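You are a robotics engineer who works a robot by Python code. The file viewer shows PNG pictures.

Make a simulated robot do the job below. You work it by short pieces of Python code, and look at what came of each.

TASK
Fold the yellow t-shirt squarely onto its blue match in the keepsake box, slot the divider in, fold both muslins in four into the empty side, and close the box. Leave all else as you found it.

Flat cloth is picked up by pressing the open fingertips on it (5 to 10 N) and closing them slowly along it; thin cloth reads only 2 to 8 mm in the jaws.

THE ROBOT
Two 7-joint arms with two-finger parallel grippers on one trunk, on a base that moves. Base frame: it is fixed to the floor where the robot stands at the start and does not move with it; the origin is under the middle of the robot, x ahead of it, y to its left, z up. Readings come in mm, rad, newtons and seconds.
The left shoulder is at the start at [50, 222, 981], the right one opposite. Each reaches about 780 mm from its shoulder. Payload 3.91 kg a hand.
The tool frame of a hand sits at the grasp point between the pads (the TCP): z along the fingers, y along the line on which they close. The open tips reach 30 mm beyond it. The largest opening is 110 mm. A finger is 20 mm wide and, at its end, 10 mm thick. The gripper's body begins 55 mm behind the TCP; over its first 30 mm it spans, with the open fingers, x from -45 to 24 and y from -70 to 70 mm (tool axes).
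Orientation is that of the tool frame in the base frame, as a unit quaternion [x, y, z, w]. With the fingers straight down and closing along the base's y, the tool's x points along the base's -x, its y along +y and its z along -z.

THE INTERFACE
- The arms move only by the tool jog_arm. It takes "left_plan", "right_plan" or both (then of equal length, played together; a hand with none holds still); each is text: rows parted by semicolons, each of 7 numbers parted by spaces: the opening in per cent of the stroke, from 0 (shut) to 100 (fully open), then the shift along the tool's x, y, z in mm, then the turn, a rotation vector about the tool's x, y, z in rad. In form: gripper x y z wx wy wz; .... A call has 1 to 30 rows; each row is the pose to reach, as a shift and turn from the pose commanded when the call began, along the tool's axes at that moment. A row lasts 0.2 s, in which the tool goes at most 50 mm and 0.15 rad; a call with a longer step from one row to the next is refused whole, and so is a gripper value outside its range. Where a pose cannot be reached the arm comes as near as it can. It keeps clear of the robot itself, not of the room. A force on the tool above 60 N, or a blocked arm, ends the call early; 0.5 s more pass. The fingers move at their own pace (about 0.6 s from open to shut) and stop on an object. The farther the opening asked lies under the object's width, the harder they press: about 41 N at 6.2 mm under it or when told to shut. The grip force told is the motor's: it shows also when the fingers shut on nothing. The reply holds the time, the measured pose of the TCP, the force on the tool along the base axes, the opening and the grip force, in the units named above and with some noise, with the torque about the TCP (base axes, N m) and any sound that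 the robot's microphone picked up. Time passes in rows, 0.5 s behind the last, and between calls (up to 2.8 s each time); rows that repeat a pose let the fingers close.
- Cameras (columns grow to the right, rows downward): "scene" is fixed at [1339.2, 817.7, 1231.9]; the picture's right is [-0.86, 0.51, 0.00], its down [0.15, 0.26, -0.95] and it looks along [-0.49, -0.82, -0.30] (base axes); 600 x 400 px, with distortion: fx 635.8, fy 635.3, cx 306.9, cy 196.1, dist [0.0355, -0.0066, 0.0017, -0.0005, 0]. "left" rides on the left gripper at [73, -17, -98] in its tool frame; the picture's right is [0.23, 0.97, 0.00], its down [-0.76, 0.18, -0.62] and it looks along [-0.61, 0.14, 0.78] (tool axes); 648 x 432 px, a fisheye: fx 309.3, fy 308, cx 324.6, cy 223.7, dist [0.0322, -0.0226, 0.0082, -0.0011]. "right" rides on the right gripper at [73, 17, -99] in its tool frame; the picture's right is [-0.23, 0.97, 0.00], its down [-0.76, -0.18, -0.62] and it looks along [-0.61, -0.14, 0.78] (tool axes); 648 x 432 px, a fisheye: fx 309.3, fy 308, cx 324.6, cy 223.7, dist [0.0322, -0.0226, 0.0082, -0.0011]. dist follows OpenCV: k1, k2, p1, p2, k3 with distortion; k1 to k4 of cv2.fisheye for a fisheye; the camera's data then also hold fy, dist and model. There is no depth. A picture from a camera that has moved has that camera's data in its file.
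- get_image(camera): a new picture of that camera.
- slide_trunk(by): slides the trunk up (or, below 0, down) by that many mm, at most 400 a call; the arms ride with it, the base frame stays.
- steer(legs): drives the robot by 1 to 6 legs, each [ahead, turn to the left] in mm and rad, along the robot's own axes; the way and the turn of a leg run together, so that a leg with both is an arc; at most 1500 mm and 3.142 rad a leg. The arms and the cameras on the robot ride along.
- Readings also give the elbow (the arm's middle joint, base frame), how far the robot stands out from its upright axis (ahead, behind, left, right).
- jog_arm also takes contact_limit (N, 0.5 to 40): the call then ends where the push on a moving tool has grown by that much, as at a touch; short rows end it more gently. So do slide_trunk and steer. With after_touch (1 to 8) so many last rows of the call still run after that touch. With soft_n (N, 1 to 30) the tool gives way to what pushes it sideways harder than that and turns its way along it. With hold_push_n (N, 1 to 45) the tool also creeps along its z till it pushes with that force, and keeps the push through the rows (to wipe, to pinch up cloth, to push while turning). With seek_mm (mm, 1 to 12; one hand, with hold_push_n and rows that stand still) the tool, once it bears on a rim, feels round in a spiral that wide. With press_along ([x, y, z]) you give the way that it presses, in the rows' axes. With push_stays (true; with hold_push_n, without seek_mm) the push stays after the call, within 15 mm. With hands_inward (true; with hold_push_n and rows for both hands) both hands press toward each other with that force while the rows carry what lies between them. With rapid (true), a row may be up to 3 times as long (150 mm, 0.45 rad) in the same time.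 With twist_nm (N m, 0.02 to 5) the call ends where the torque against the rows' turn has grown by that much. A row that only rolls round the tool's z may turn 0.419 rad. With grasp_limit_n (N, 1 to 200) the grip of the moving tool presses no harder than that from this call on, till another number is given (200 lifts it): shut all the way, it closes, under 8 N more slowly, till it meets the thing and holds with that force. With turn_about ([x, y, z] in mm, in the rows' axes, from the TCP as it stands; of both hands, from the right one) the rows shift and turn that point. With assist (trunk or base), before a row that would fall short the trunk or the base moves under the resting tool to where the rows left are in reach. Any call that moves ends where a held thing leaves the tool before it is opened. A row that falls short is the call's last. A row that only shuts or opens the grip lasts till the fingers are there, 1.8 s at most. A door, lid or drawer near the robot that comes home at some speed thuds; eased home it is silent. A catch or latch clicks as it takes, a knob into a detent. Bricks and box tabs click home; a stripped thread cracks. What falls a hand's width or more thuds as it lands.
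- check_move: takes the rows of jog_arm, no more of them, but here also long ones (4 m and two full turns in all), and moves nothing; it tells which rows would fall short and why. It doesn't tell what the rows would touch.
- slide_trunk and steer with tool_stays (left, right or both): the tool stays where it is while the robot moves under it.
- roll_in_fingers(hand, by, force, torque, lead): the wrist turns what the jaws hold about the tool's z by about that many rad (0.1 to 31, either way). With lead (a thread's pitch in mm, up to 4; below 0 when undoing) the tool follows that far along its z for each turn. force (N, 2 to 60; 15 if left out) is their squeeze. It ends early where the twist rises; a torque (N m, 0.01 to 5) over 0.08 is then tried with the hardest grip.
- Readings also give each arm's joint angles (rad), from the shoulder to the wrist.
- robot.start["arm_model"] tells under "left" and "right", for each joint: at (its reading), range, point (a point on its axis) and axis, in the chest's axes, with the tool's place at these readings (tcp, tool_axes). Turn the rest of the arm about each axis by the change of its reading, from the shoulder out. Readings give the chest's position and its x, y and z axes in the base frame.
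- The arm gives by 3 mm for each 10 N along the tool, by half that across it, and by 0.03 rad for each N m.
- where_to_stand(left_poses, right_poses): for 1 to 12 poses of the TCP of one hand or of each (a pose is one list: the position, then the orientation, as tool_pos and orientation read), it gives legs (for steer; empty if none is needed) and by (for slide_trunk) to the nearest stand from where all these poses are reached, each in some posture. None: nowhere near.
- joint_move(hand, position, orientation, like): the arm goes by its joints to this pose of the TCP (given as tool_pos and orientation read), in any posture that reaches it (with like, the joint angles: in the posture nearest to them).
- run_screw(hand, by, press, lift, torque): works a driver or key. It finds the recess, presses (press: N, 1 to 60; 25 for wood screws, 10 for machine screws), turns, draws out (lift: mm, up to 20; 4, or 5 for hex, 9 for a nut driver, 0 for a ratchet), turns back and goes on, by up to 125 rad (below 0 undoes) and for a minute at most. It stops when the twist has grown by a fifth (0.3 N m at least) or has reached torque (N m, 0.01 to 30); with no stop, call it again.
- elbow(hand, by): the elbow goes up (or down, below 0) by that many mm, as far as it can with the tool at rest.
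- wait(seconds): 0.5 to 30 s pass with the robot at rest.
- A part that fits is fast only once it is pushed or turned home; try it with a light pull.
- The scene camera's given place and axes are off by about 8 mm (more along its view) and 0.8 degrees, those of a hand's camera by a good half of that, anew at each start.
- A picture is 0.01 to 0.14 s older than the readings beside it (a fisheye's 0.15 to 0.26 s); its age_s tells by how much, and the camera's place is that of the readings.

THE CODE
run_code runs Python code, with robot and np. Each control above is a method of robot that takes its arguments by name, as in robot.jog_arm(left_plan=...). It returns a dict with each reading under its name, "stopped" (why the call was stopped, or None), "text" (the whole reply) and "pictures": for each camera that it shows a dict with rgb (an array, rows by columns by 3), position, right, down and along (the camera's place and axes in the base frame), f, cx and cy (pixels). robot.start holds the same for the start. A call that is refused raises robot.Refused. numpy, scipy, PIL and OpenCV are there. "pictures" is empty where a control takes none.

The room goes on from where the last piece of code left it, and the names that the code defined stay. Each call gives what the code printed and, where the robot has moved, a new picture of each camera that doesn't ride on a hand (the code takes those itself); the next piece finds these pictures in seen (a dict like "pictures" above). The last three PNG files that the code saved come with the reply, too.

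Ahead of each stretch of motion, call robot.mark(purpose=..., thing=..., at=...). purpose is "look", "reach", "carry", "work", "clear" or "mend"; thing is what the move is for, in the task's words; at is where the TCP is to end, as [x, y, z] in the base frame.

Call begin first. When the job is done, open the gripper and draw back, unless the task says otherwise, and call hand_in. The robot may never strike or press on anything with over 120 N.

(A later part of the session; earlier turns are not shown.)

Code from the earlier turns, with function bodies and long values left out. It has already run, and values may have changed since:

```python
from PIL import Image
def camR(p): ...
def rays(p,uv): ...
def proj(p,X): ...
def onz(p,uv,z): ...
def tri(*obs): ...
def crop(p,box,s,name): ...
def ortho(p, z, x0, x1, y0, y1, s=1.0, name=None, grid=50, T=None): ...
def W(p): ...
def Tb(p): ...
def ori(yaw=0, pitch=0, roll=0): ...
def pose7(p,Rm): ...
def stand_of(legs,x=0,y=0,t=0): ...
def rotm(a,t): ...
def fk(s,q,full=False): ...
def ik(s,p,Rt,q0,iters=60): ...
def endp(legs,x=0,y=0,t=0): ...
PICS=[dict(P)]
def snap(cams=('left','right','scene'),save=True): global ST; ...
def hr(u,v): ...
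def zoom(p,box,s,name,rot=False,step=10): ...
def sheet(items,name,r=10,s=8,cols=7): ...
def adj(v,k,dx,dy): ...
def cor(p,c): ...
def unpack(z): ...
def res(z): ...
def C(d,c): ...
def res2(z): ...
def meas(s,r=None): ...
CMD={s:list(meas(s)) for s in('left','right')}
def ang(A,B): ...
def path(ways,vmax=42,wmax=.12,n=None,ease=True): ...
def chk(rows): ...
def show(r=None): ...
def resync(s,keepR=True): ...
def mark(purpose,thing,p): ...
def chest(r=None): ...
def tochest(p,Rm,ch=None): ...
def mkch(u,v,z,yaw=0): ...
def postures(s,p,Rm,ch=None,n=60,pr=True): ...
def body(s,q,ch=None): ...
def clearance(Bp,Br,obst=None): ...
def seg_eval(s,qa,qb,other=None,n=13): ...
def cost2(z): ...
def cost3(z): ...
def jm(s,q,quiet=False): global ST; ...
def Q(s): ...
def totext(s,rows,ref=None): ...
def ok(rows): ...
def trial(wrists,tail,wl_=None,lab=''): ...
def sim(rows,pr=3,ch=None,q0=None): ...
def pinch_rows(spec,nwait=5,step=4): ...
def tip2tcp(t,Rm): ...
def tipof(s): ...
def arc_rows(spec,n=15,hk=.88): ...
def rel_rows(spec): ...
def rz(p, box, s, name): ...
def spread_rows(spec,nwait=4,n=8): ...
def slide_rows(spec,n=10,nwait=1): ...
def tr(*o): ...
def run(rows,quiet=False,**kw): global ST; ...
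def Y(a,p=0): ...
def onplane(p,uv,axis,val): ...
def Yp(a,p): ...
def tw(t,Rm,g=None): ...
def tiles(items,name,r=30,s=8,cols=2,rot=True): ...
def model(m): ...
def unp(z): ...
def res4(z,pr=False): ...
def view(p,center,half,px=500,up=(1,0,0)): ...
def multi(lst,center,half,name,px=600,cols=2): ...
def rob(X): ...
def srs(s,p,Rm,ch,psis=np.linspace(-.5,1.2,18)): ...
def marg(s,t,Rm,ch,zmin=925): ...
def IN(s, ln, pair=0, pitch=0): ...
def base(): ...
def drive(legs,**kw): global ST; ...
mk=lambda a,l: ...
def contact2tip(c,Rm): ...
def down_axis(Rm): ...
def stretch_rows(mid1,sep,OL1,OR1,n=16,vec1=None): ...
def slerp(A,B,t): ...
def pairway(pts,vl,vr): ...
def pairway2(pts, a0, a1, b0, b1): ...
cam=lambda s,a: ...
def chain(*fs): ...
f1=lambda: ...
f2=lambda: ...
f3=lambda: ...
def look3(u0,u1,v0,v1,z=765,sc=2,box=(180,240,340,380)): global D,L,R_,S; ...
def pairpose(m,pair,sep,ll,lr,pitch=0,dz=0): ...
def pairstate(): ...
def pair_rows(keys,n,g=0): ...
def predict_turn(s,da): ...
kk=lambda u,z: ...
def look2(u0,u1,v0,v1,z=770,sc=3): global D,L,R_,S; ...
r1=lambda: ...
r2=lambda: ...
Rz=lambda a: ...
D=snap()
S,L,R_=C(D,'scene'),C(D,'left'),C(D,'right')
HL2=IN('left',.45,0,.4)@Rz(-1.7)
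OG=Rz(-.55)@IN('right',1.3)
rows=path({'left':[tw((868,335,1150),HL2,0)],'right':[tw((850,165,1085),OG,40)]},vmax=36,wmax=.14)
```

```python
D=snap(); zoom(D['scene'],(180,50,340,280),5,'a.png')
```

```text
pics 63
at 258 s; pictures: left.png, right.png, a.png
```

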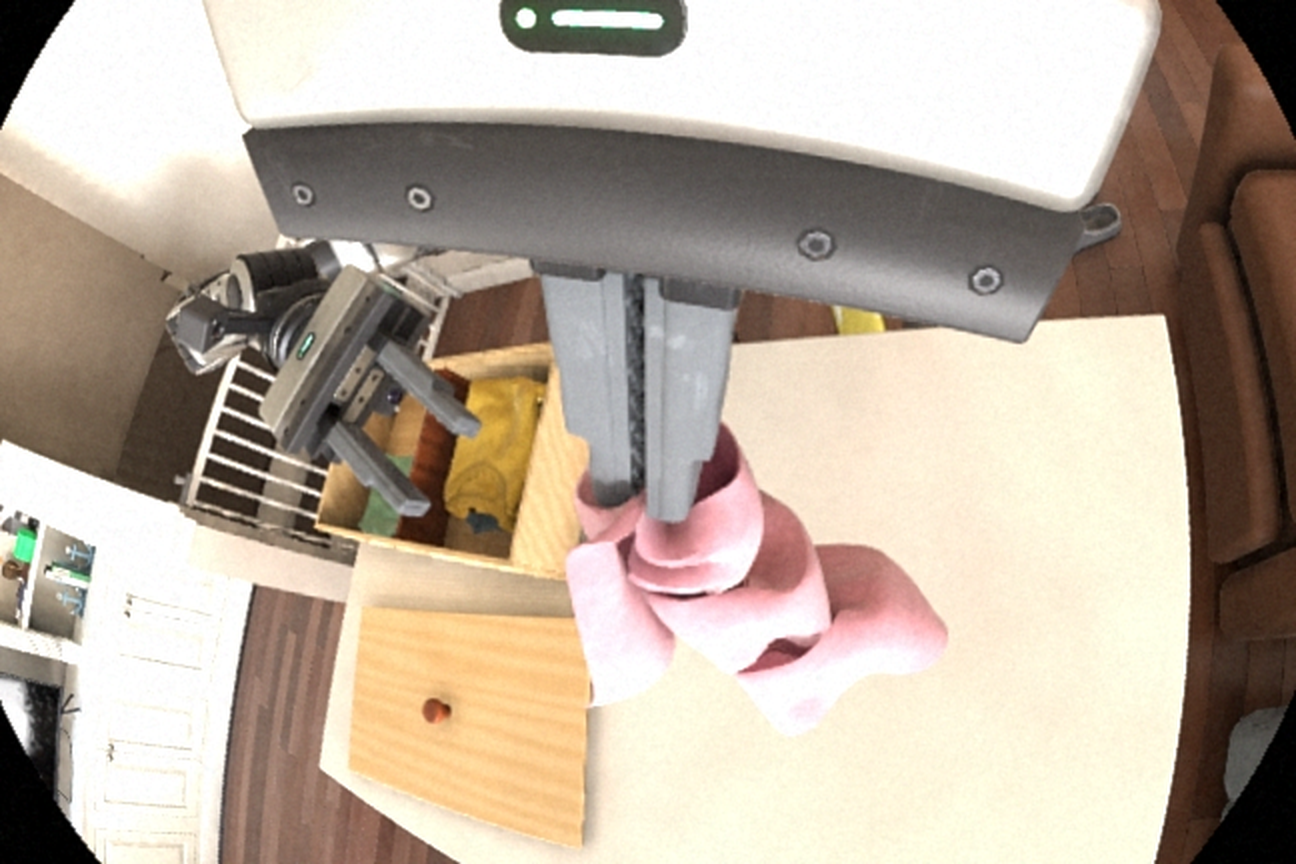

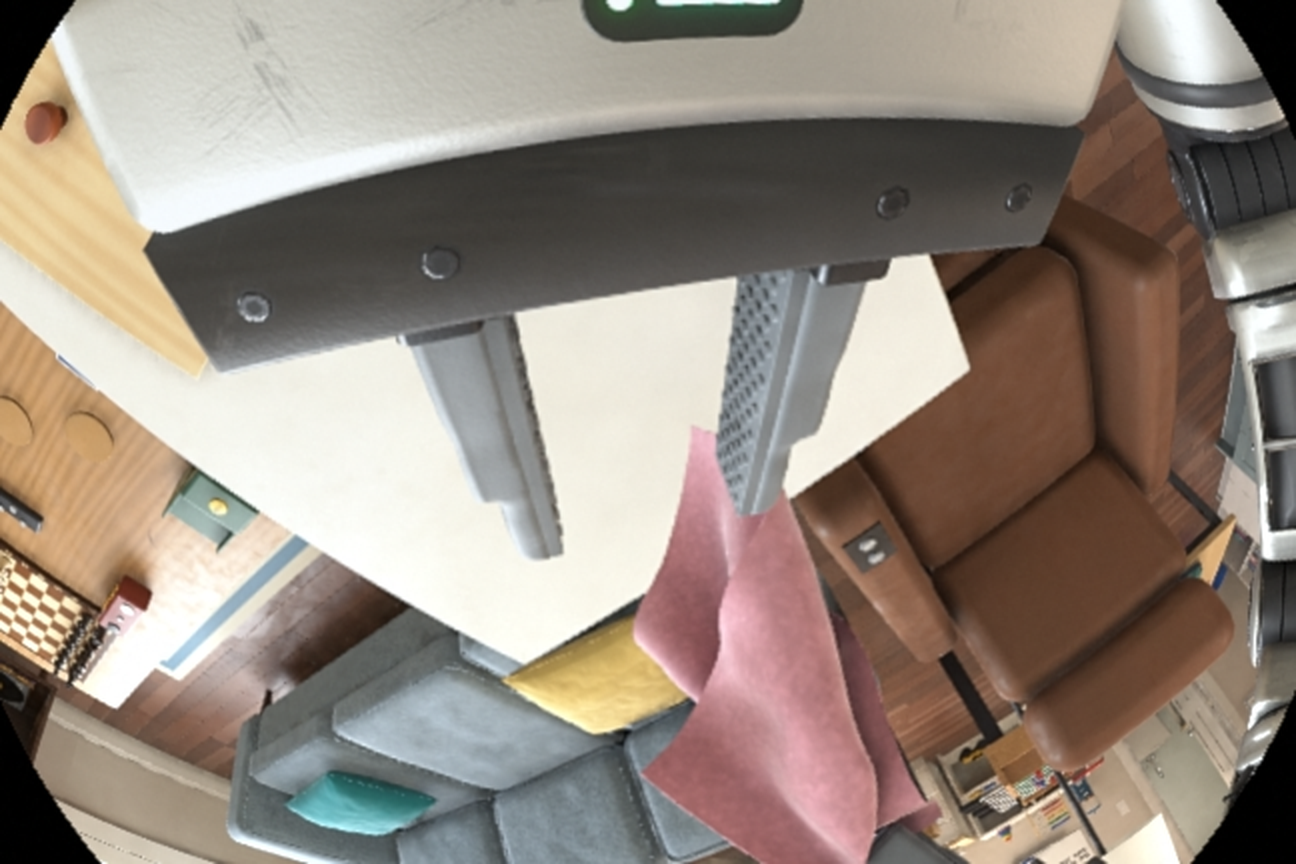

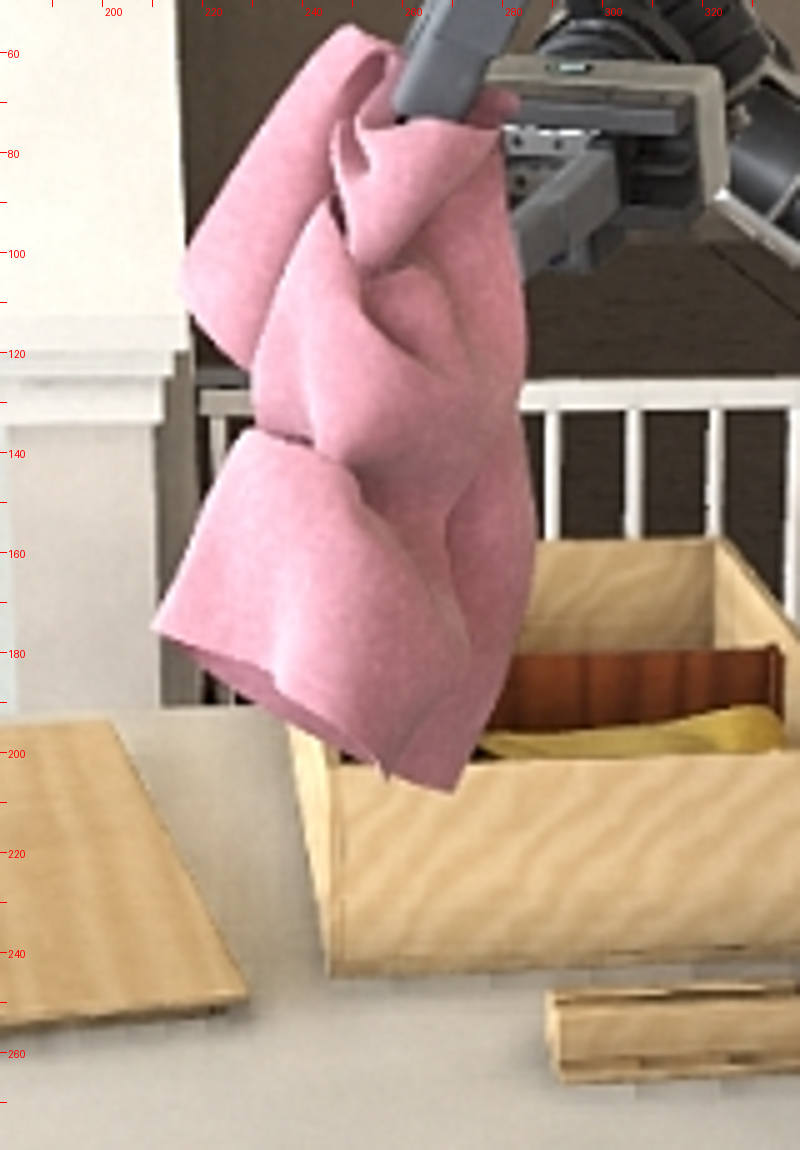

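```python
S,L,R_=C(D,'scene'),C(D,'left'),C(D,'right')
print('G',tr((S,(215.5,104)),(R_,hr(643,772))),tr((L,hr(590,707)),(R_,hr(643,772))),tr((S,(215.5,104)),(L,hr(590,707)),(R_,hr(643,772))))
print('E',tr((S,(270,208)),(R_,hr(692,427))))
i=len(PICS)-1
ob=multi([(i,'scene'),(i,'right'),(i,'left')],(915,295,1090),70,'a.png',px=600,cols=2)
```

```text
G (array([ 938.2,  285.8, 1093.4]), [1.0, 1.0]) (array([ 939.7,  289.8, 1090.9]), [0.2, 0.2]) (array([ 939.2,  289.7, 1092.6]), [2.0, 1.2, 1.5])
E (array([856.8, 284.2, 927.1]), [0.2, 0.2])
at 258 s; pictures: a.png
```

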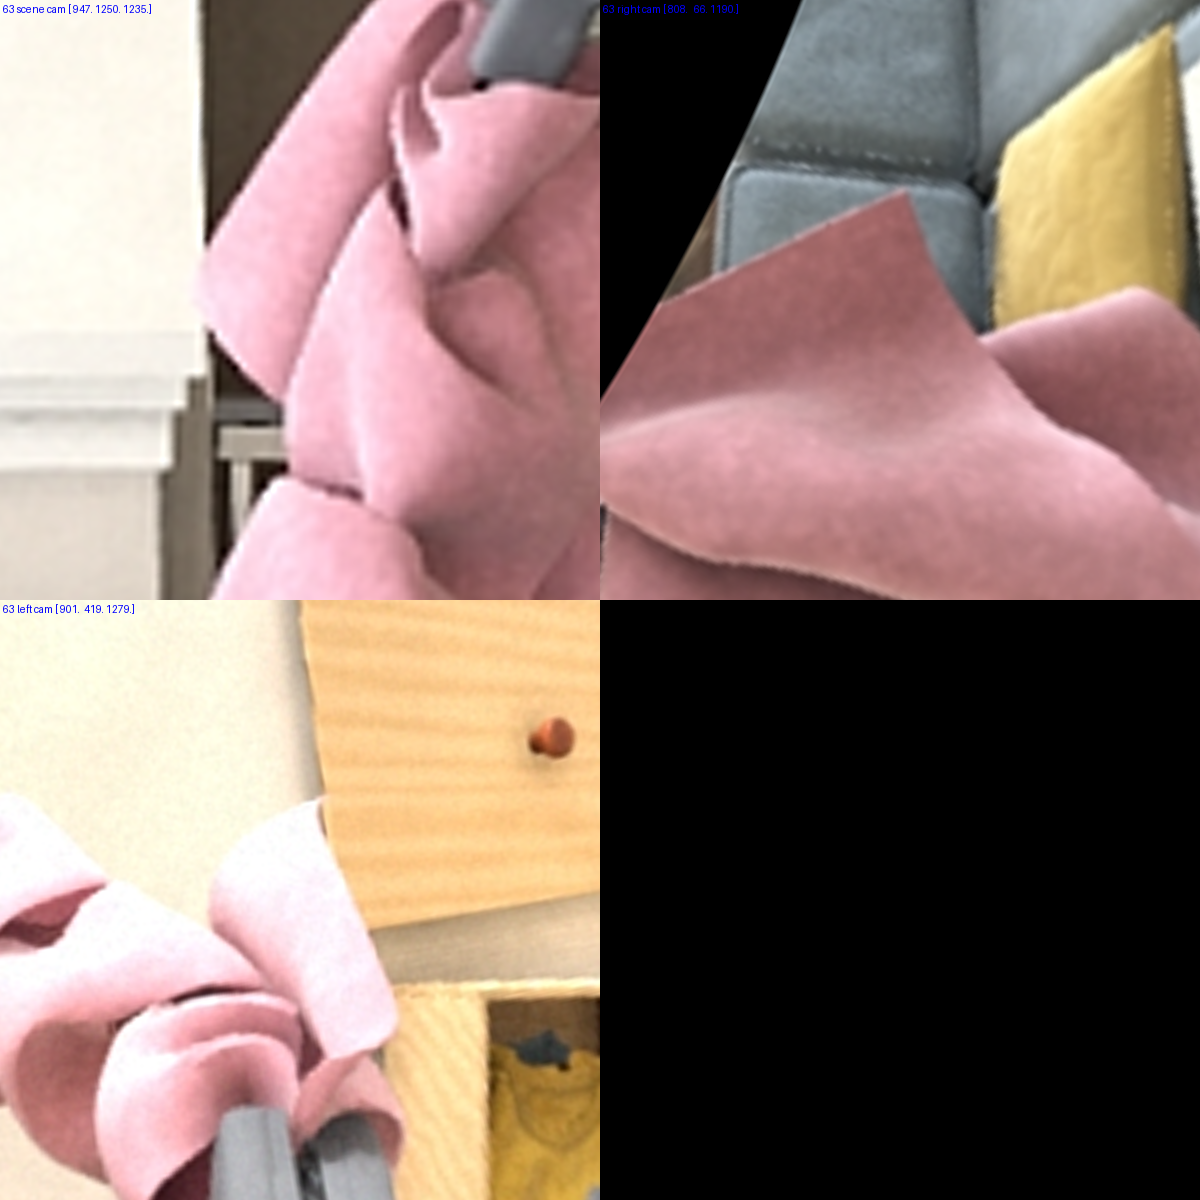

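```python
def rayT(o):
    p,uv=o; a=onplane(p,[uv],0,0)[0]; b=onplane(p,[uv],0,1000)[0]; d=b-a; d/=np.linalg.norm(d)
    return d if d@Tb(p['along'])>0 else -d
def edgedir(*views):
    N=[np.cross(rayT(a),rayT(b)) for a,b in views]; N=[n/np.linalg.norm(n) for n in N]
    d=np.linalg.svd(np.array(N))[2][-1]
    a,b=views[0]
    return d if d@(rayT(b)-rayT(a))>0 else -d
ea=edgedir((ob(907,191),ob(740,265)),(ob(322,800),ob(355,895)),(ob(200,290),ob(240,195)))
eb=edgedir((ob(907,191),ob(955,300)),(ob(322,800),ob(262,825)),(ob(200,290),ob(235,350)))
nn=np.cross(ea,eb); nn/=np.linalg.norm(nn); print(ea,eb,ea@eb,nn,(ea+eb)/np.linalg.norm(ea+eb))
def grip_frame(zdir,xhint):
    z=np.array(zdir,float); z/=np.linalg.norm(z); x=np.array(xhint,float); x-=z*(x@z); x/=np.linalg.norm(x); return np.stack([x,np.cross(z,x),z],1)
ch=chest()
for az in (95,105,115,125,135):
    for el in (0,-15,-30):
        z=[np.cos(np.radians(az))*np.cos(np.radians(el)),np.sin(np.radians(az))*np.cos(np.radians(el)),np.sin(np.radians(el))]
        Rg=grip_frame(z,np.cross(nn,z)*np.sign(np.cross(nn,z)[2])); print(az,el,'off-plane',round(float(np.degrees(np.arcsin(np.dot(z,nn))))),'edge a',round(float(np.degrees(np.arctan2(ea@Rg[:,0],ea@Rg[:,2])))),'marg',round(float(marg('right',(930,300,1093),Rg,ch)),2))
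```

```text
[-0.34  0.49  0.8 ] [-0.38  0.67 -0.64] -0.05453423582606951 [-0.85 -0.52 -0.04] [-0.53  0.84  0.12]
95 0 off-plane -27 edge a 57 marg 0.85
95 -15 off-plane -25 edge a 73 marg 0.79
95 -30 off-plane -22 edge a 87 marg 0.67
105 0 off-plane -17 edge a 55 marg 0.75
105 -15 off-plane -15 edge a 70 marg 0.69
105 -30 off-plane -13 edge a 85 marg 0.56
115 0 off-plane -7 edge a 54 marg 0.61
115 -15 off-plane -6 edge a 69 marg 0.53
115 -30 off-plane -5 edge a 84 marg 0.38
125 0 off-plane 3 edge a 53 marg 0.32
125 -15 off-plane 4 edge a 68 marg -1.0
125 -30 off-plane 4 edge a 83 marg -1.0
135 0 off-plane 13 edge a 53 marg -1.0
135 -15 off-plane 13 edge a 69 marg -1.0
135 -30 off-plane 13 edge a 84 marg -1.0
at 258 s; pictures: none, as the robot has not moved
```

```python
az,el=np.radians(115),np.radians(-25)
z=np.array([np.cos(az)*np.cos(el),np.sin(az)*np.cos(el),np.sin(el)]); OG2=grip_frame(z,[0,0,1]); G=np.array([939.3,289.2,1092.])
t=G+19*OG2[:,2]+8*OG2[:,0]; print(t)
rows=path({'right':[tw(t-85*z+[-15,-8,0],slerp(CMD['right'][1],OG2,.85),36),tw(t-40*z,OG2,34),tw(t,OG2,34)]},vmax=28,wmax=.12)
p=rows['right'][-1][0]; rows['right']+=[(p,OG2,20),(p,OG2,0),(p,OG2,0)]
sim(rows,4)
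if ok(rows):
    mark('reach','pink muslin',p); run(rows)
    D=snap(); zoom(D['scene'],(160,20,340,230),5,'a.png')
```

```text
[ 930.59  307.87 1091.22]
right 0 [ 847.  141. 1101.] [ 2.31  0.92 -1.71  2.21 -1.72  0.53  0.81] elbow [ 709. -301. 1113.] 0 0.0
right 4 [ 931.  166. 1136.] [ 1.94  0.66 -1.37  1.49 -0.77  0.89 -0.52] elbow [ 781. -232. 1075.] 0 0.0
right 8 [ 957.  228. 1131.] [ 1.89  0.15 -1.27  0.66 -0.6   1.49 -1.02] elbow [ 809.  -84. 1082.] 0 0.0
right 12 [ 942.  283. 1104.] [ 1.87 -0.01 -1.29  0.55 -0.6   1.49 -1.08] elbow [ 804.  -37. 1074.] 0 0.0
right 14 [ 942.  283. 1104.] [ 1.87 -0.01 -1.29  0.55 -0.6   1.49 -1.08] elbow [ 804.  -37. 1074.] 0 0.0
check 15 rows: every row is in reach
left  pos [ 858.   347.8 1174.7] err [ 0.6 -0.2 -0.2] aerr 0.007 F [0.8 3.  0.4] grip 2.0 40.8N elbow [ 576.  534. 1172.] q [2.496, 0.702, -1.798, 1.285, -0.761, 1.567, 0.604]
right pos [ 940.9  283.2 1103.4] err [-1.2 -0.  -0.5] aerr 0.002 F [ 0.2 -1.4 -1.9] grip 1.7 40.3N elbow [ 805.  -37. 1071.] q [1.852, -0.007, -1.241, 0.557, -0.648, 1.492, -1.07]
stopped: None | chest [444. 109. 983.] | time_s: 261.8 / right joints allow a turn about the tool's z of: [4.189, -1.92]
pics 64
at 263 s; pictures: scene, left.png, right.png, a.png
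```

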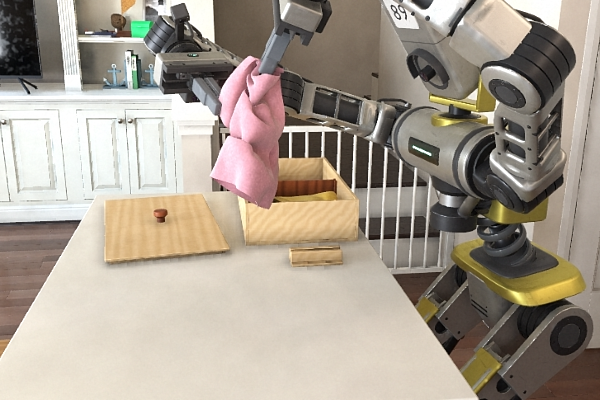

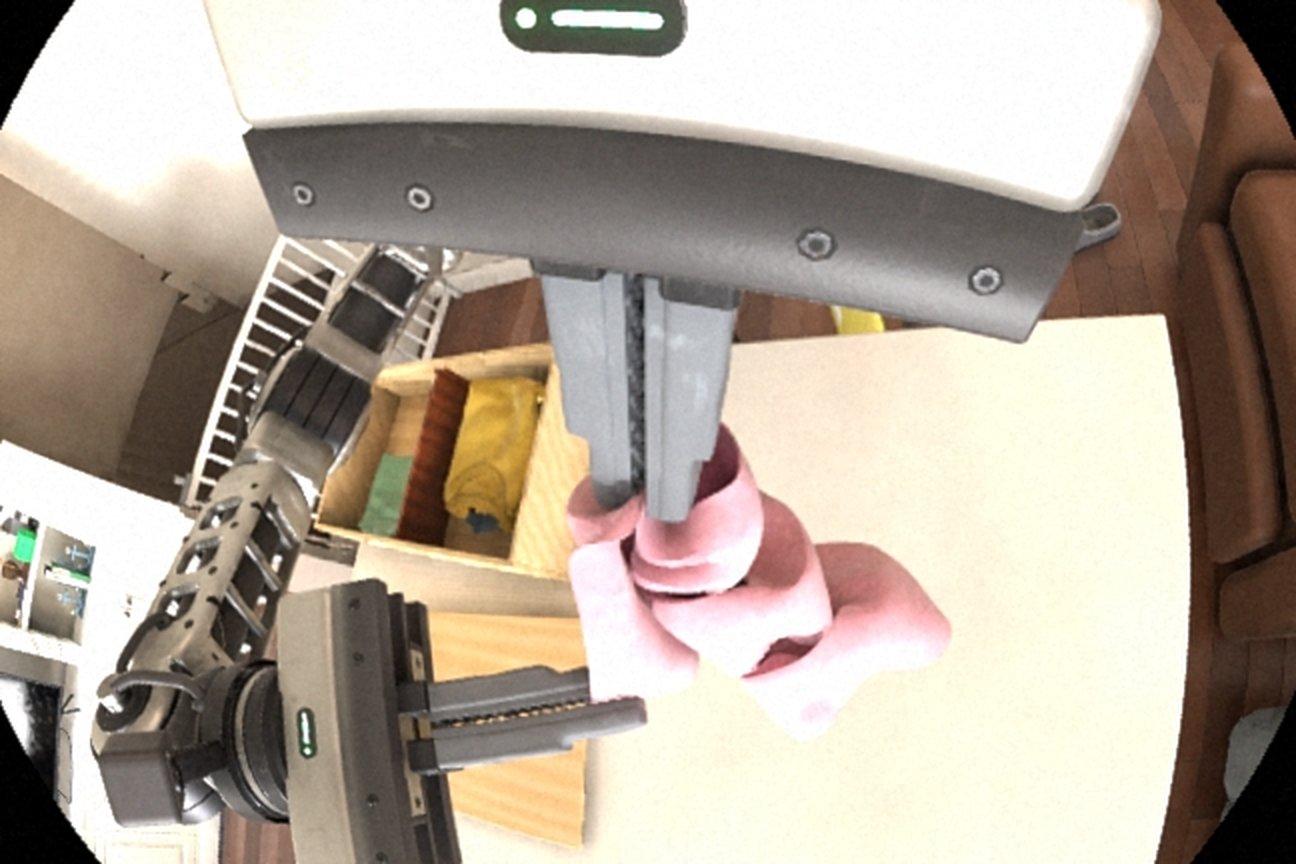

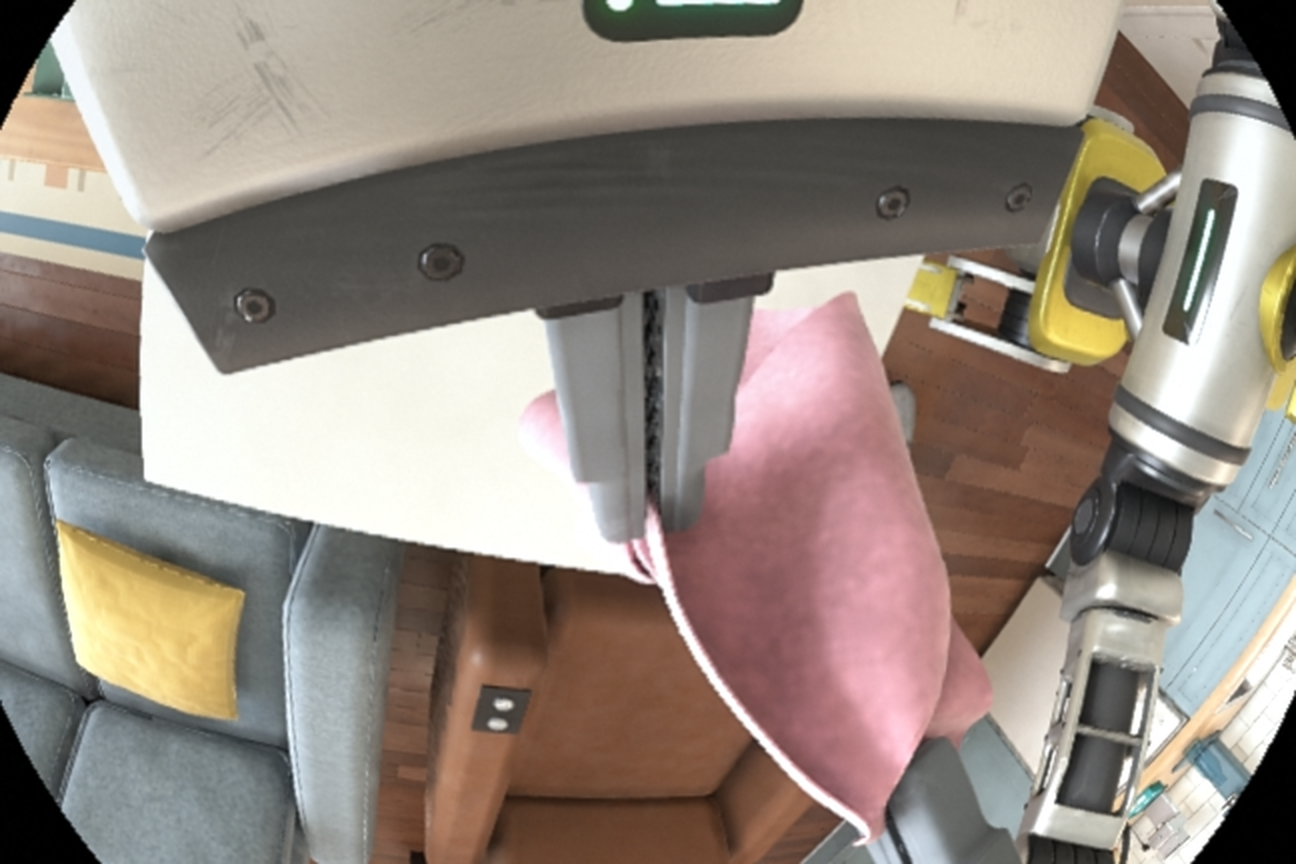

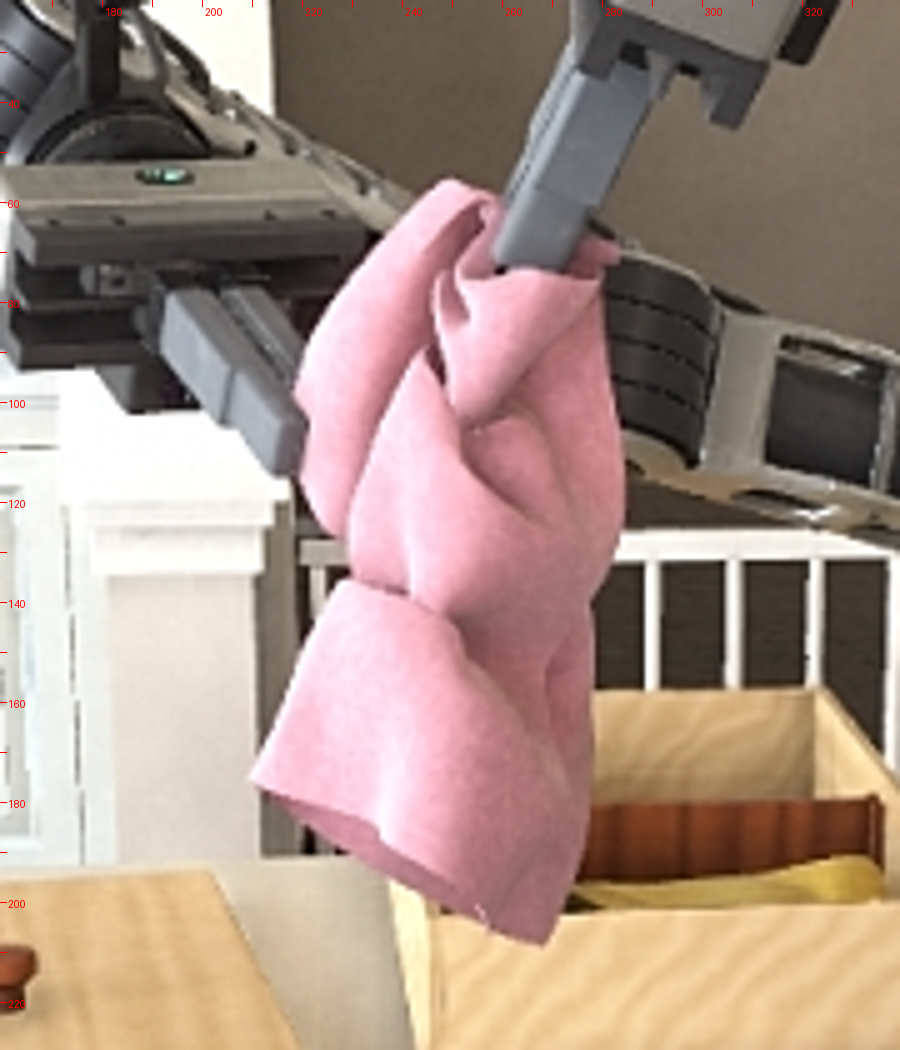

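```python
HR=IN('right',.6,0,.3); LD=IN('left',1.35)
f1=lambda:rel_rows({'left':[((0,0,0),30),((0,0,0),34),((-5,10,8),34)],'right':[((0,0,0),0),((0,0,0),0),((0,-3,3),0)]})
f2=lambda:path({'left':[tw((860,395,1160),slerp(CMD['left'][1],LD,.3),38),tw((880,440,1040),LD,40)],'right':[tw((915,265,1130),slerp(CMD['right'][1],HR,.35),0),tw((885,235,1162),HR,0)]},vmax=36,wmax=.13)
rows=chain(f1,f2); sim(rows,5)
print([round(float(np.linalg.norm(cam('left',a)-cam('right',b)))) for a,b in zip(rows['left'],rows['right'])])
if ok(rows):
    mark('work','pink muslin',rows['right'][-1][0]); run(rows)
```

```text
left 0 [ 857.  348. 1175.] [ 2.5   0.7  -1.8   1.29 -0.76  1.56  0.61] elbow [ 575.  535. 1172.] 0 0.0
left 5 [ 849.  399. 1181.] [ 2.43  0.88 -1.71  1.29 -0.72  1.54  0.26] elbow [ 557.  571. 1136.] 0 0.0
left 10 [ 854.  446. 1151.] [ 2.16  1.04 -1.56  1.23 -0.49  1.52 -0.46] elbow [ 557.  601. 1075.] 0 0.0
left 15 [ 877.  469. 1056.] [ 1.77  0.96 -1.46  0.98 -0.25  1.74 -1.29] elbow [ 601.  595. 1021.] 0 0.0
left 16 [ 880.  469. 1047.] [ 1.74  0.94 -1.46  0.95 -0.24  1.77 -1.35] elbow [ 608.  592. 1016.] 0 0.0
right 0 [ 942.  283. 1104.] [ 1.85 -0.01 -1.24  0.55 -0.65  1.49 -1.07] elbow [ 805.  -36. 1072.] 0 0.0
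right 5 [ 927.  251. 1137.] [ 1.96  0.16 -1.3   0.84 -0.72  1.4  -0.87] elbow [ 802.  -88. 1100.] 0 0.0
right 10 [ 902.  227. 1170.] [ 2.16  0.25 -1.4   1.05 -0.85  1.37 -0.62] elbow [ 776. -120. 1148.] 0 0.0
right 15 [ 879.  218. 1186.] [ 2.34  0.25 -1.5   1.15 -0.97  1.4  -0.42] elbow [ 745. -122. 1187.] 0 0.0
right 16 [ 878.  218. 1186.] [ 2.35  0.24 -1.51  1.16 -0.98  1.4  -0.41] elbow [ 742. -122. 1189.] 0 0.0
[207, 207, 222, 231, 248, 265, 278, 286, 295, 304, 314, 323, 334, 344, 354, 365, 369]
check 17 rows: every row is in reach
left  pos [ 880.3  469.3 1046.7] err [ 0.3 -0.   0.1] aerr 0.004 F [0.3 3.6 1.8] grip 39.9 0.0N elbow [ 608.  591. 1015.] q [1.735, 0.937, -1.452, 0.942, -0.241, 1.777, -1.346]
right pos [ 876.8  218.7 1184.6] err [-0.9  0.7 -1.1] aerr 0.006 F [-0.4 -0.1  1.4] grip 1.7 40.9N elbow [ 739. -121. 1191.] q [2.363, 0.241, -1.527, 1.157, -0.965, 1.393, -0.41]
stopped: None | chest [444. 109. 981.] | time_s: 267.2 / left joints allow a turn about the tool's z of: [1.745, -4.712] / right joints allow a turn about the tool's z of: [4.014, -2.618]
at 267 s; pictures: scene
```

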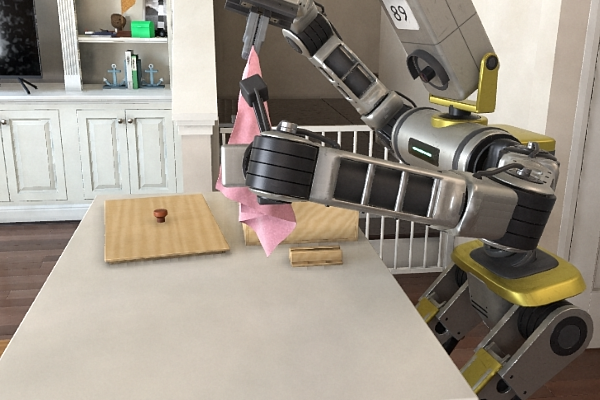

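```python
D=snap(); zoom(D['scene'],(180,30,340,280),5,'a.png')
```

```text
pics 65
at 269 s; pictures: left.png, right.png, a.png
```

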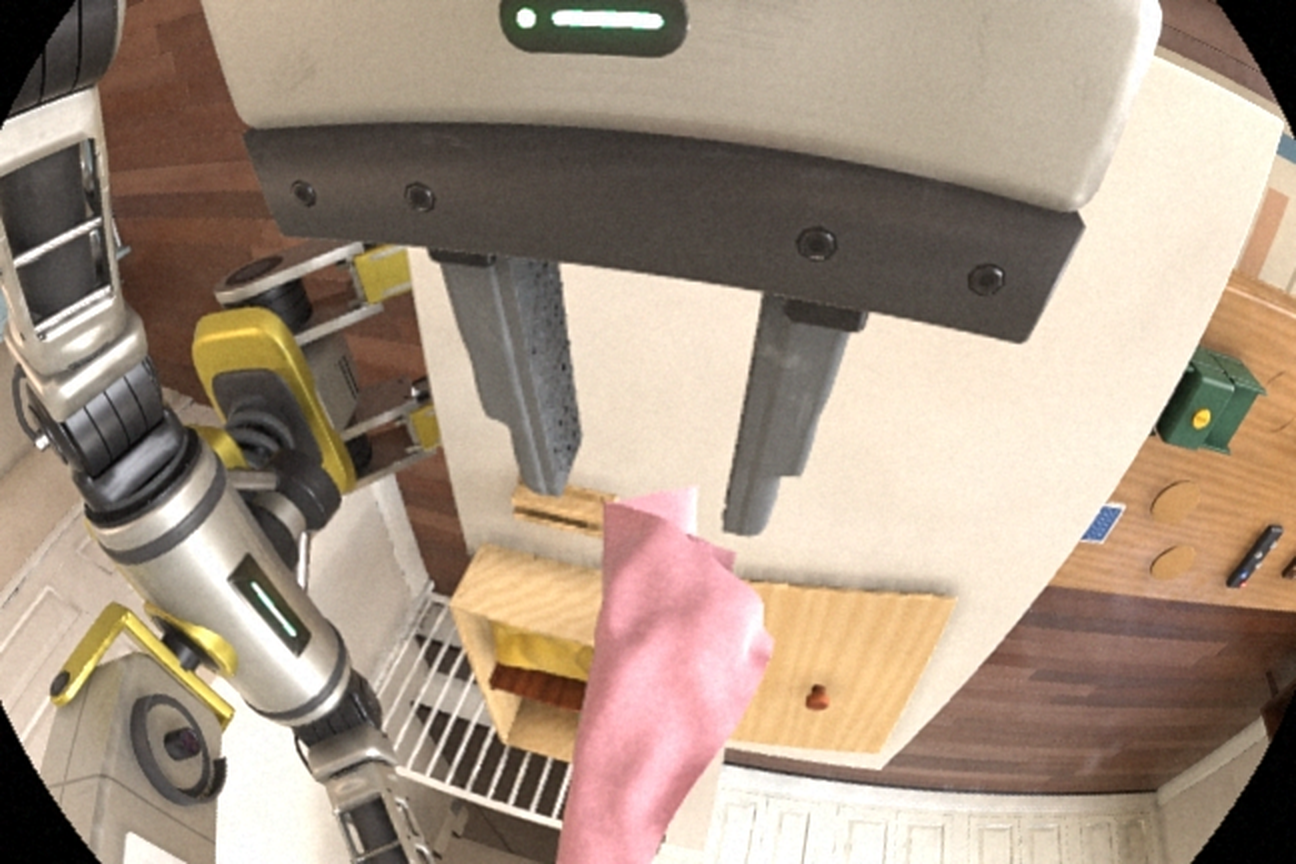

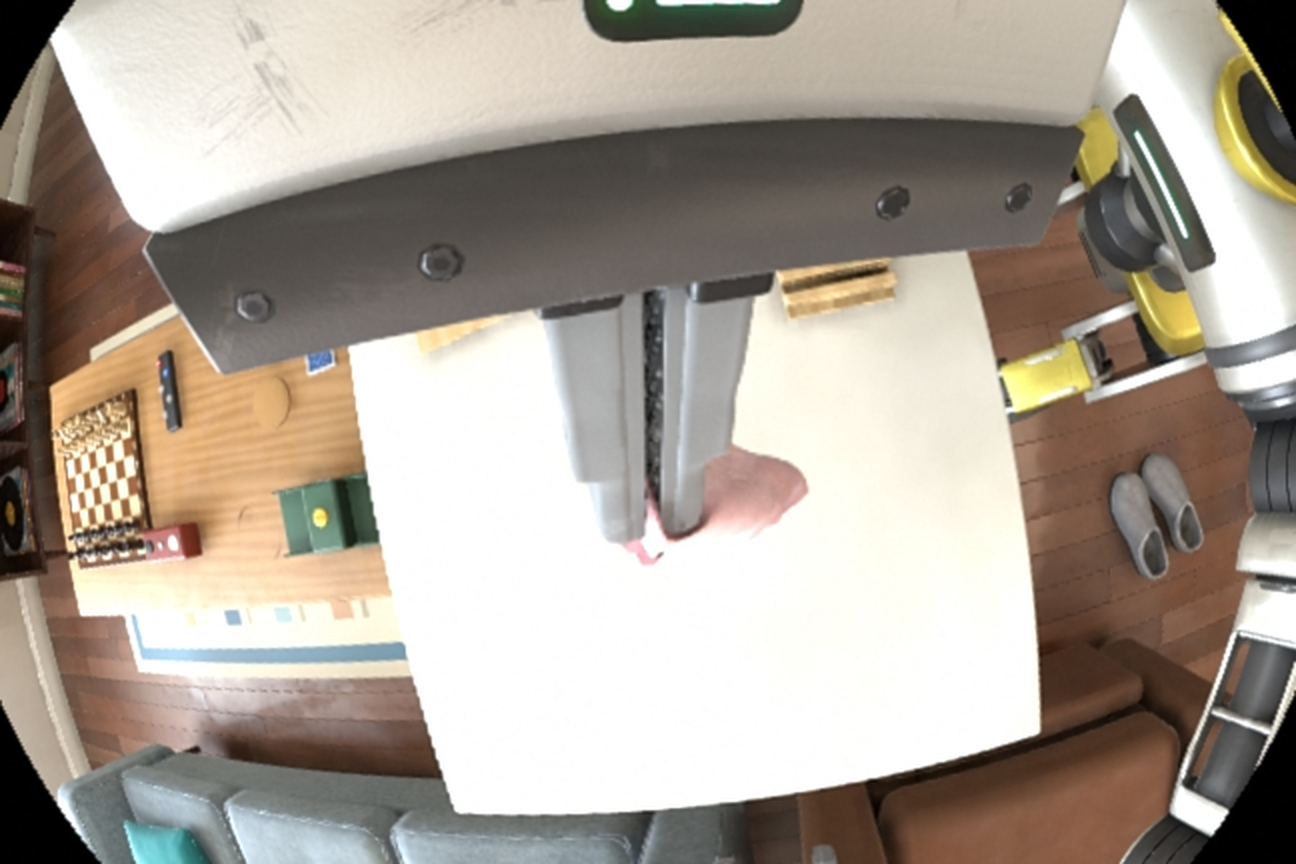

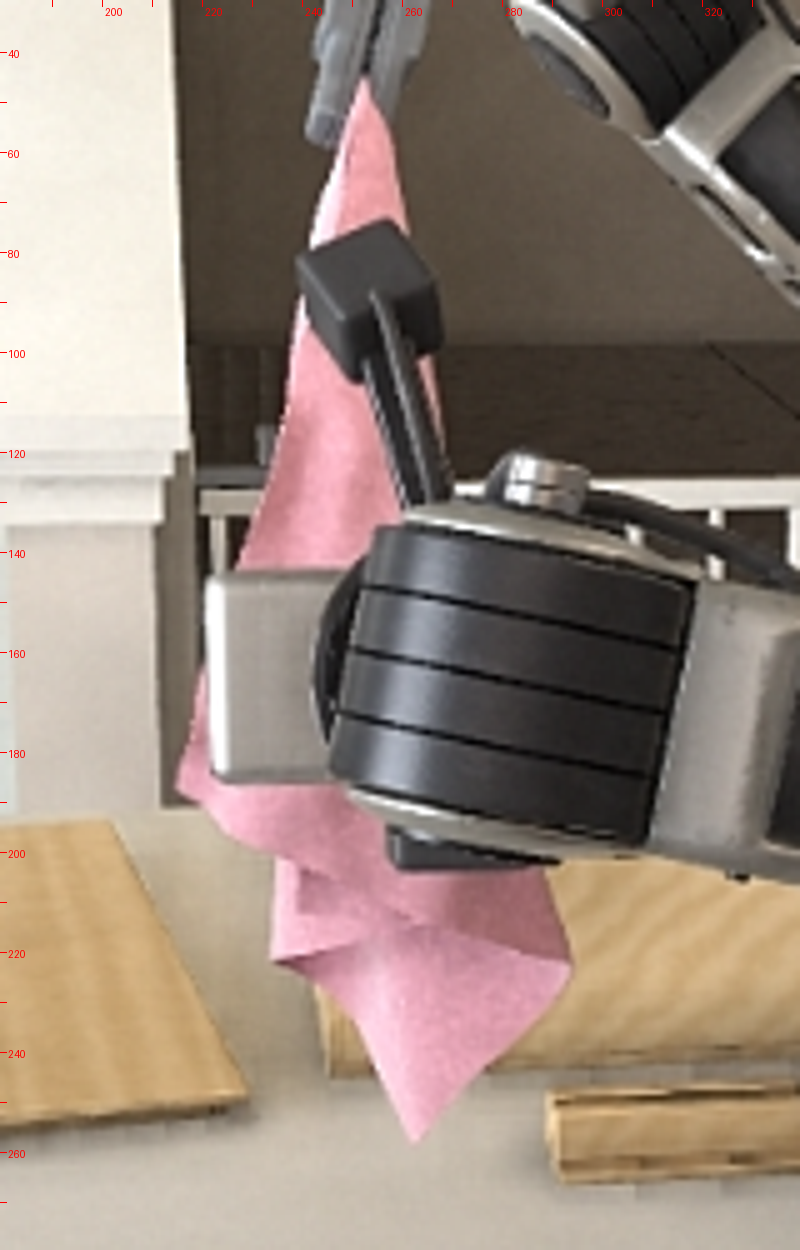

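```python
S,L,R_=C(D,'scene'),C(D,'left'),C(D,'right'); i=len(PICS)-1
ob=multi([(i,'scene'),(i,'left')],(880,235,900),95,'a.png',px=700,cols=2)
im=Image.fromarray(D['right']['rgb']).rotate(180).crop((280,200,420,300)).resize((1120,800),Image.BICUBIC); im.save('b.png')
im=np.asarray(Image.fromarray(D['left']['rgb']).rotate(180).crop((270,230,400,432)).resize((650,1010),Image.BICUBIC)).astype(float)
Image.fromarray(np.clip((im/255)**2.2*255,0,255).astype(np.uint8)).save('c.png')
```

```text
at 269 s; pictures: a.png, b.png, c.png
```

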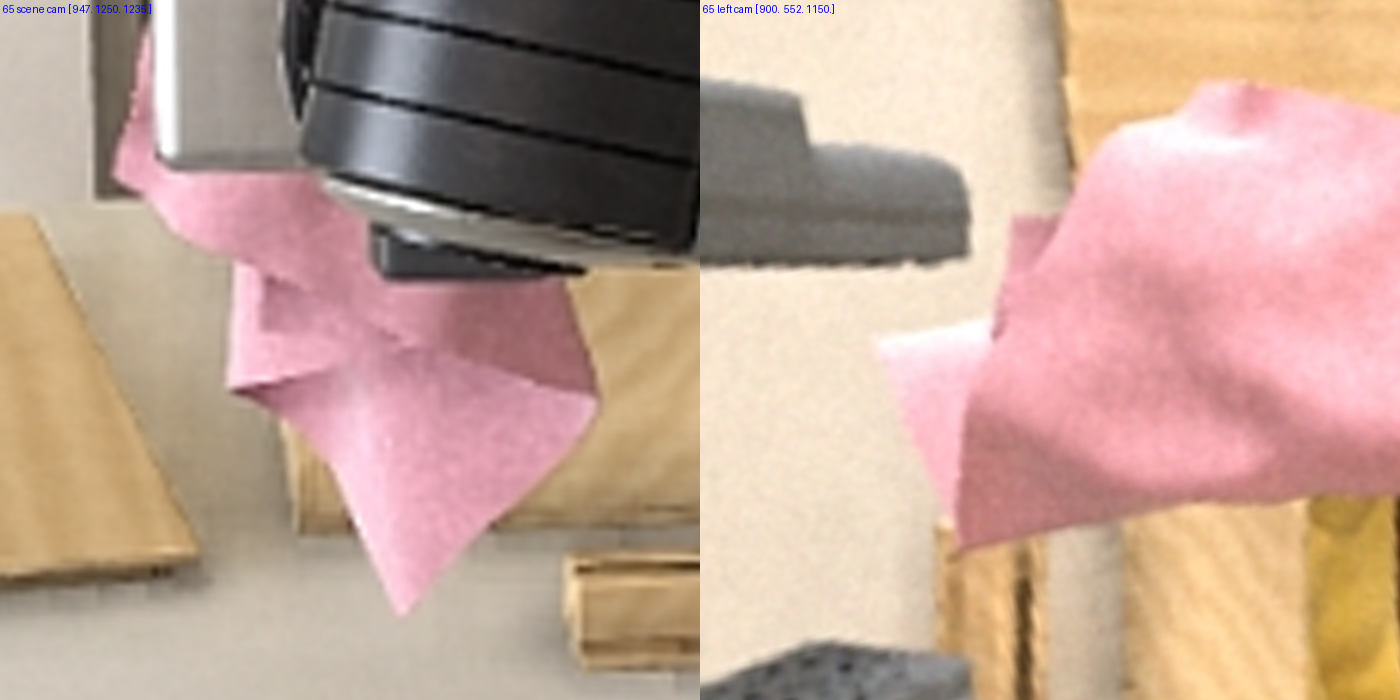

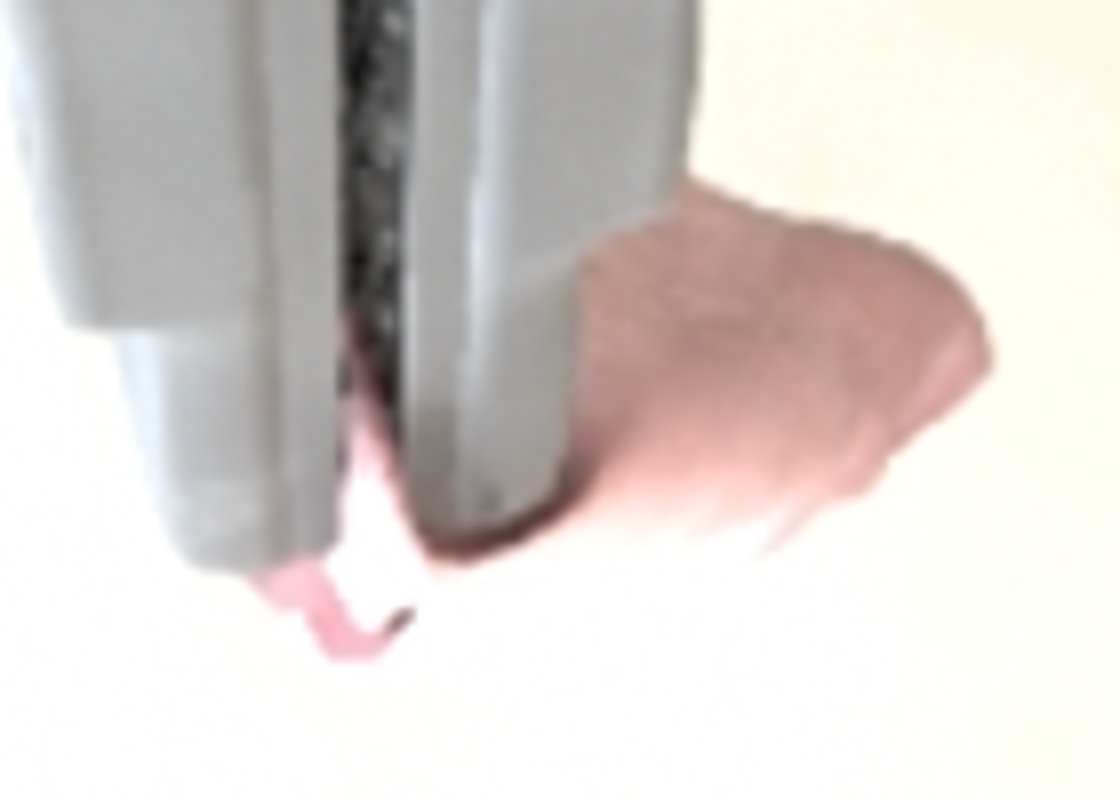

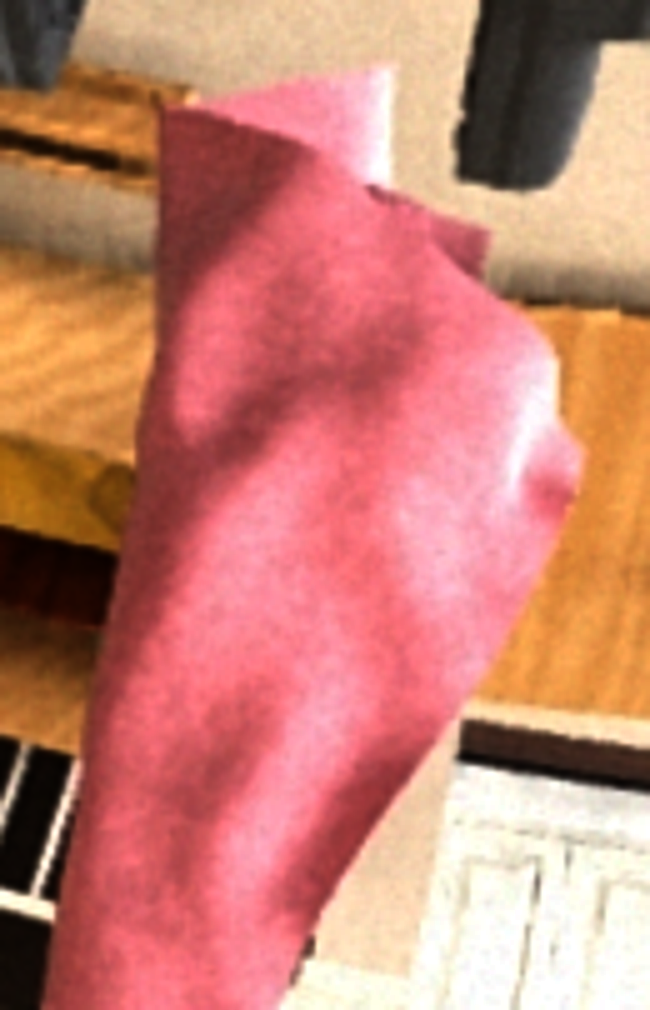

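```python
print('X',tr(ob(113,178),ob(1215,82)),tr(ob(113,178),ob(1197,92)))
print('e1',tr(ob(175,235),ob(1110,138)),'e2',tr(ob(260,268),ob(1040,265)),'e3',tr(ob(420,346),ob(975,390)))
print('near fold',tr(ob(600,398),ob(955,552)),'F',tr(ob(403,615),ob(875,342)),'far fold',tr(ob(228,390),ob(1013,216)))
```

```text
X (array([945.6, 234.5, 950.5]), [2.7, 2.7]) (array([943.9, 244. , 952.3]), [0.8, 0.8])
e1 (array([929.9, 269.7, 944.4]), [2.4, 2.4]) e2 (array([904.4, 288.5, 939.8]), [2.0, 2.0]) e3 (array([869.1, 285.5, 917.2]), [3.9, 3.9])
near fold (array([821.8, 265.6, 893.9]), [6.5, 6.5]) F (array([871.4, 217.9, 815.6]), [7.7, 7.7]) far fold (array([914.7, 240.3, 891.2]), [1.5, 1.5])
at 269 s; pictures: none, as the robot has not moved
```

```python
HR2=IN('right',.4,0,.35)@Rz(-2.1)
LG=Rz(-.17)@IN('left',1.4)
print(marg('right',(885,235,1145),HR2,chest()),marg('left',(878,385,975),LG,chest()))
rows=path({'right':[tw((885,235,1145),HR2,0)],'left':[tw((878,390,975),LG,40)]},vmax=36,wmax=.14)
sim(rows,5)
if ok(rows):
    mark('reach','pink muslin',rows['left'][-1][0]); run(rows)
```

```text
0.48485738215363394 0.27456471252355086
right 0 [ 878.  218. 1185.] [ 2.36  0.24 -1.52  1.14 -0.97  1.41 -0.49] elbow [ 741. -120. 1189.] 0 0.0
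right 5 [ 877.  220. 1181.] [ 2.32  0.18 -1.45  1.07 -1.03  1.53 -1.15] elbow [ 746. -102. 1184.] 0 0.0
right 10 [ 876.  222. 1176.] [ 2.3   0.14 -1.4   1.04 -1.12  1.6  -1.79] elbow [ 748.  -88. 1182.] 0 0.0
right 15 [ 876.  223. 1171.] [ 2.29  0.12 -1.37  1.09 -1.21  1.62 -2.4 ] elbow [ 749.  -85. 1181.] 0 0.0
right 16 [ 876.  223. 1171.] [ 2.29  0.12 -1.37  1.09 -1.22  1.62 -2.45] elbow [ 749.  -85. 1180.] 0 0.0
left 0 [ 880.  468. 1044.] [ 1.73  0.94 -1.45  0.95 -0.24  1.77 -1.35] elbow [ 608.  591. 1014.] 0 0.0
left 5 [ 881.  452. 1023.] [ 1.68  0.92 -1.46  0.99 -0.23  1.77 -1.4 ] elbow [ 613.  589. 1004.] 0 0.0
left 10 [ 882.  436. 1003.] [ 1.63  0.9  -1.46  1.01 -0.22  1.76 -1.45] elbow [620. 586. 995.] 0 0.0
left 15 [883. 420. 982.] [ 1.58  0.87 -1.46  1.02 -0.21  1.76 -1.5 ] elbow [628. 581. 986.] 0 0.0
left 16 [883. 419. 980.] [ 1.58  0.87 -1.47  1.02 -0.21  1.76 -1.5 ] elbow [628. 581. 985.] 0 0.0
check 17 rows: every row is in reach
left  pos [883.  419.4 980.5] err [0.  0.3 0.4] aerr 0.006 F [0.4 4.1 2.3] grip 39.9 0.1N elbow [630. 580. 984.] q [1.567, 0.867, -1.442, 1.018, -0.223, 1.772, -1.491]
right pos [ 875.3  222.9 1170.2] err [-0.2 -0.4 -0.8] aerr 0.003 F [-0.   0.9 -0.3] grip 1.7 41.4N elbow [ 751.  -87. 1180.] q [2.286, 0.131, -1.367, 1.107, -1.225, 1.62, -2.44]
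stopped: None | chest [444. 108. 982.] | time_s: 275.0 / left joints allow a turn about the tool's z of: [1.745, -4.887] / right joints allow a turn about the tool's z of: [5.934, -0.524]
at 275 s; pictures: scene
```

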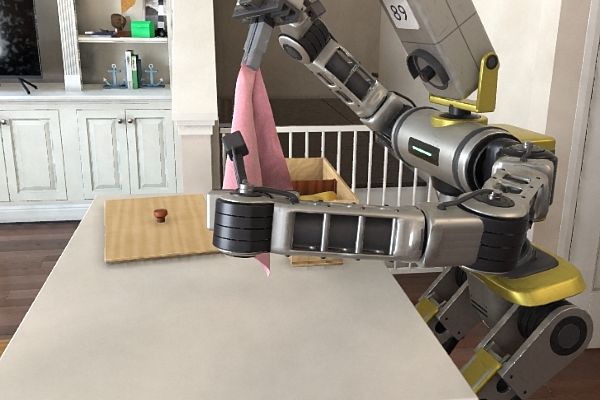

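```python
D=snap(); zoom(D['scene'],(180,30,340,280),5,'a.png')
```

```text
pics 66
at 277 s; pictures: left.png, right.png, a.png
```

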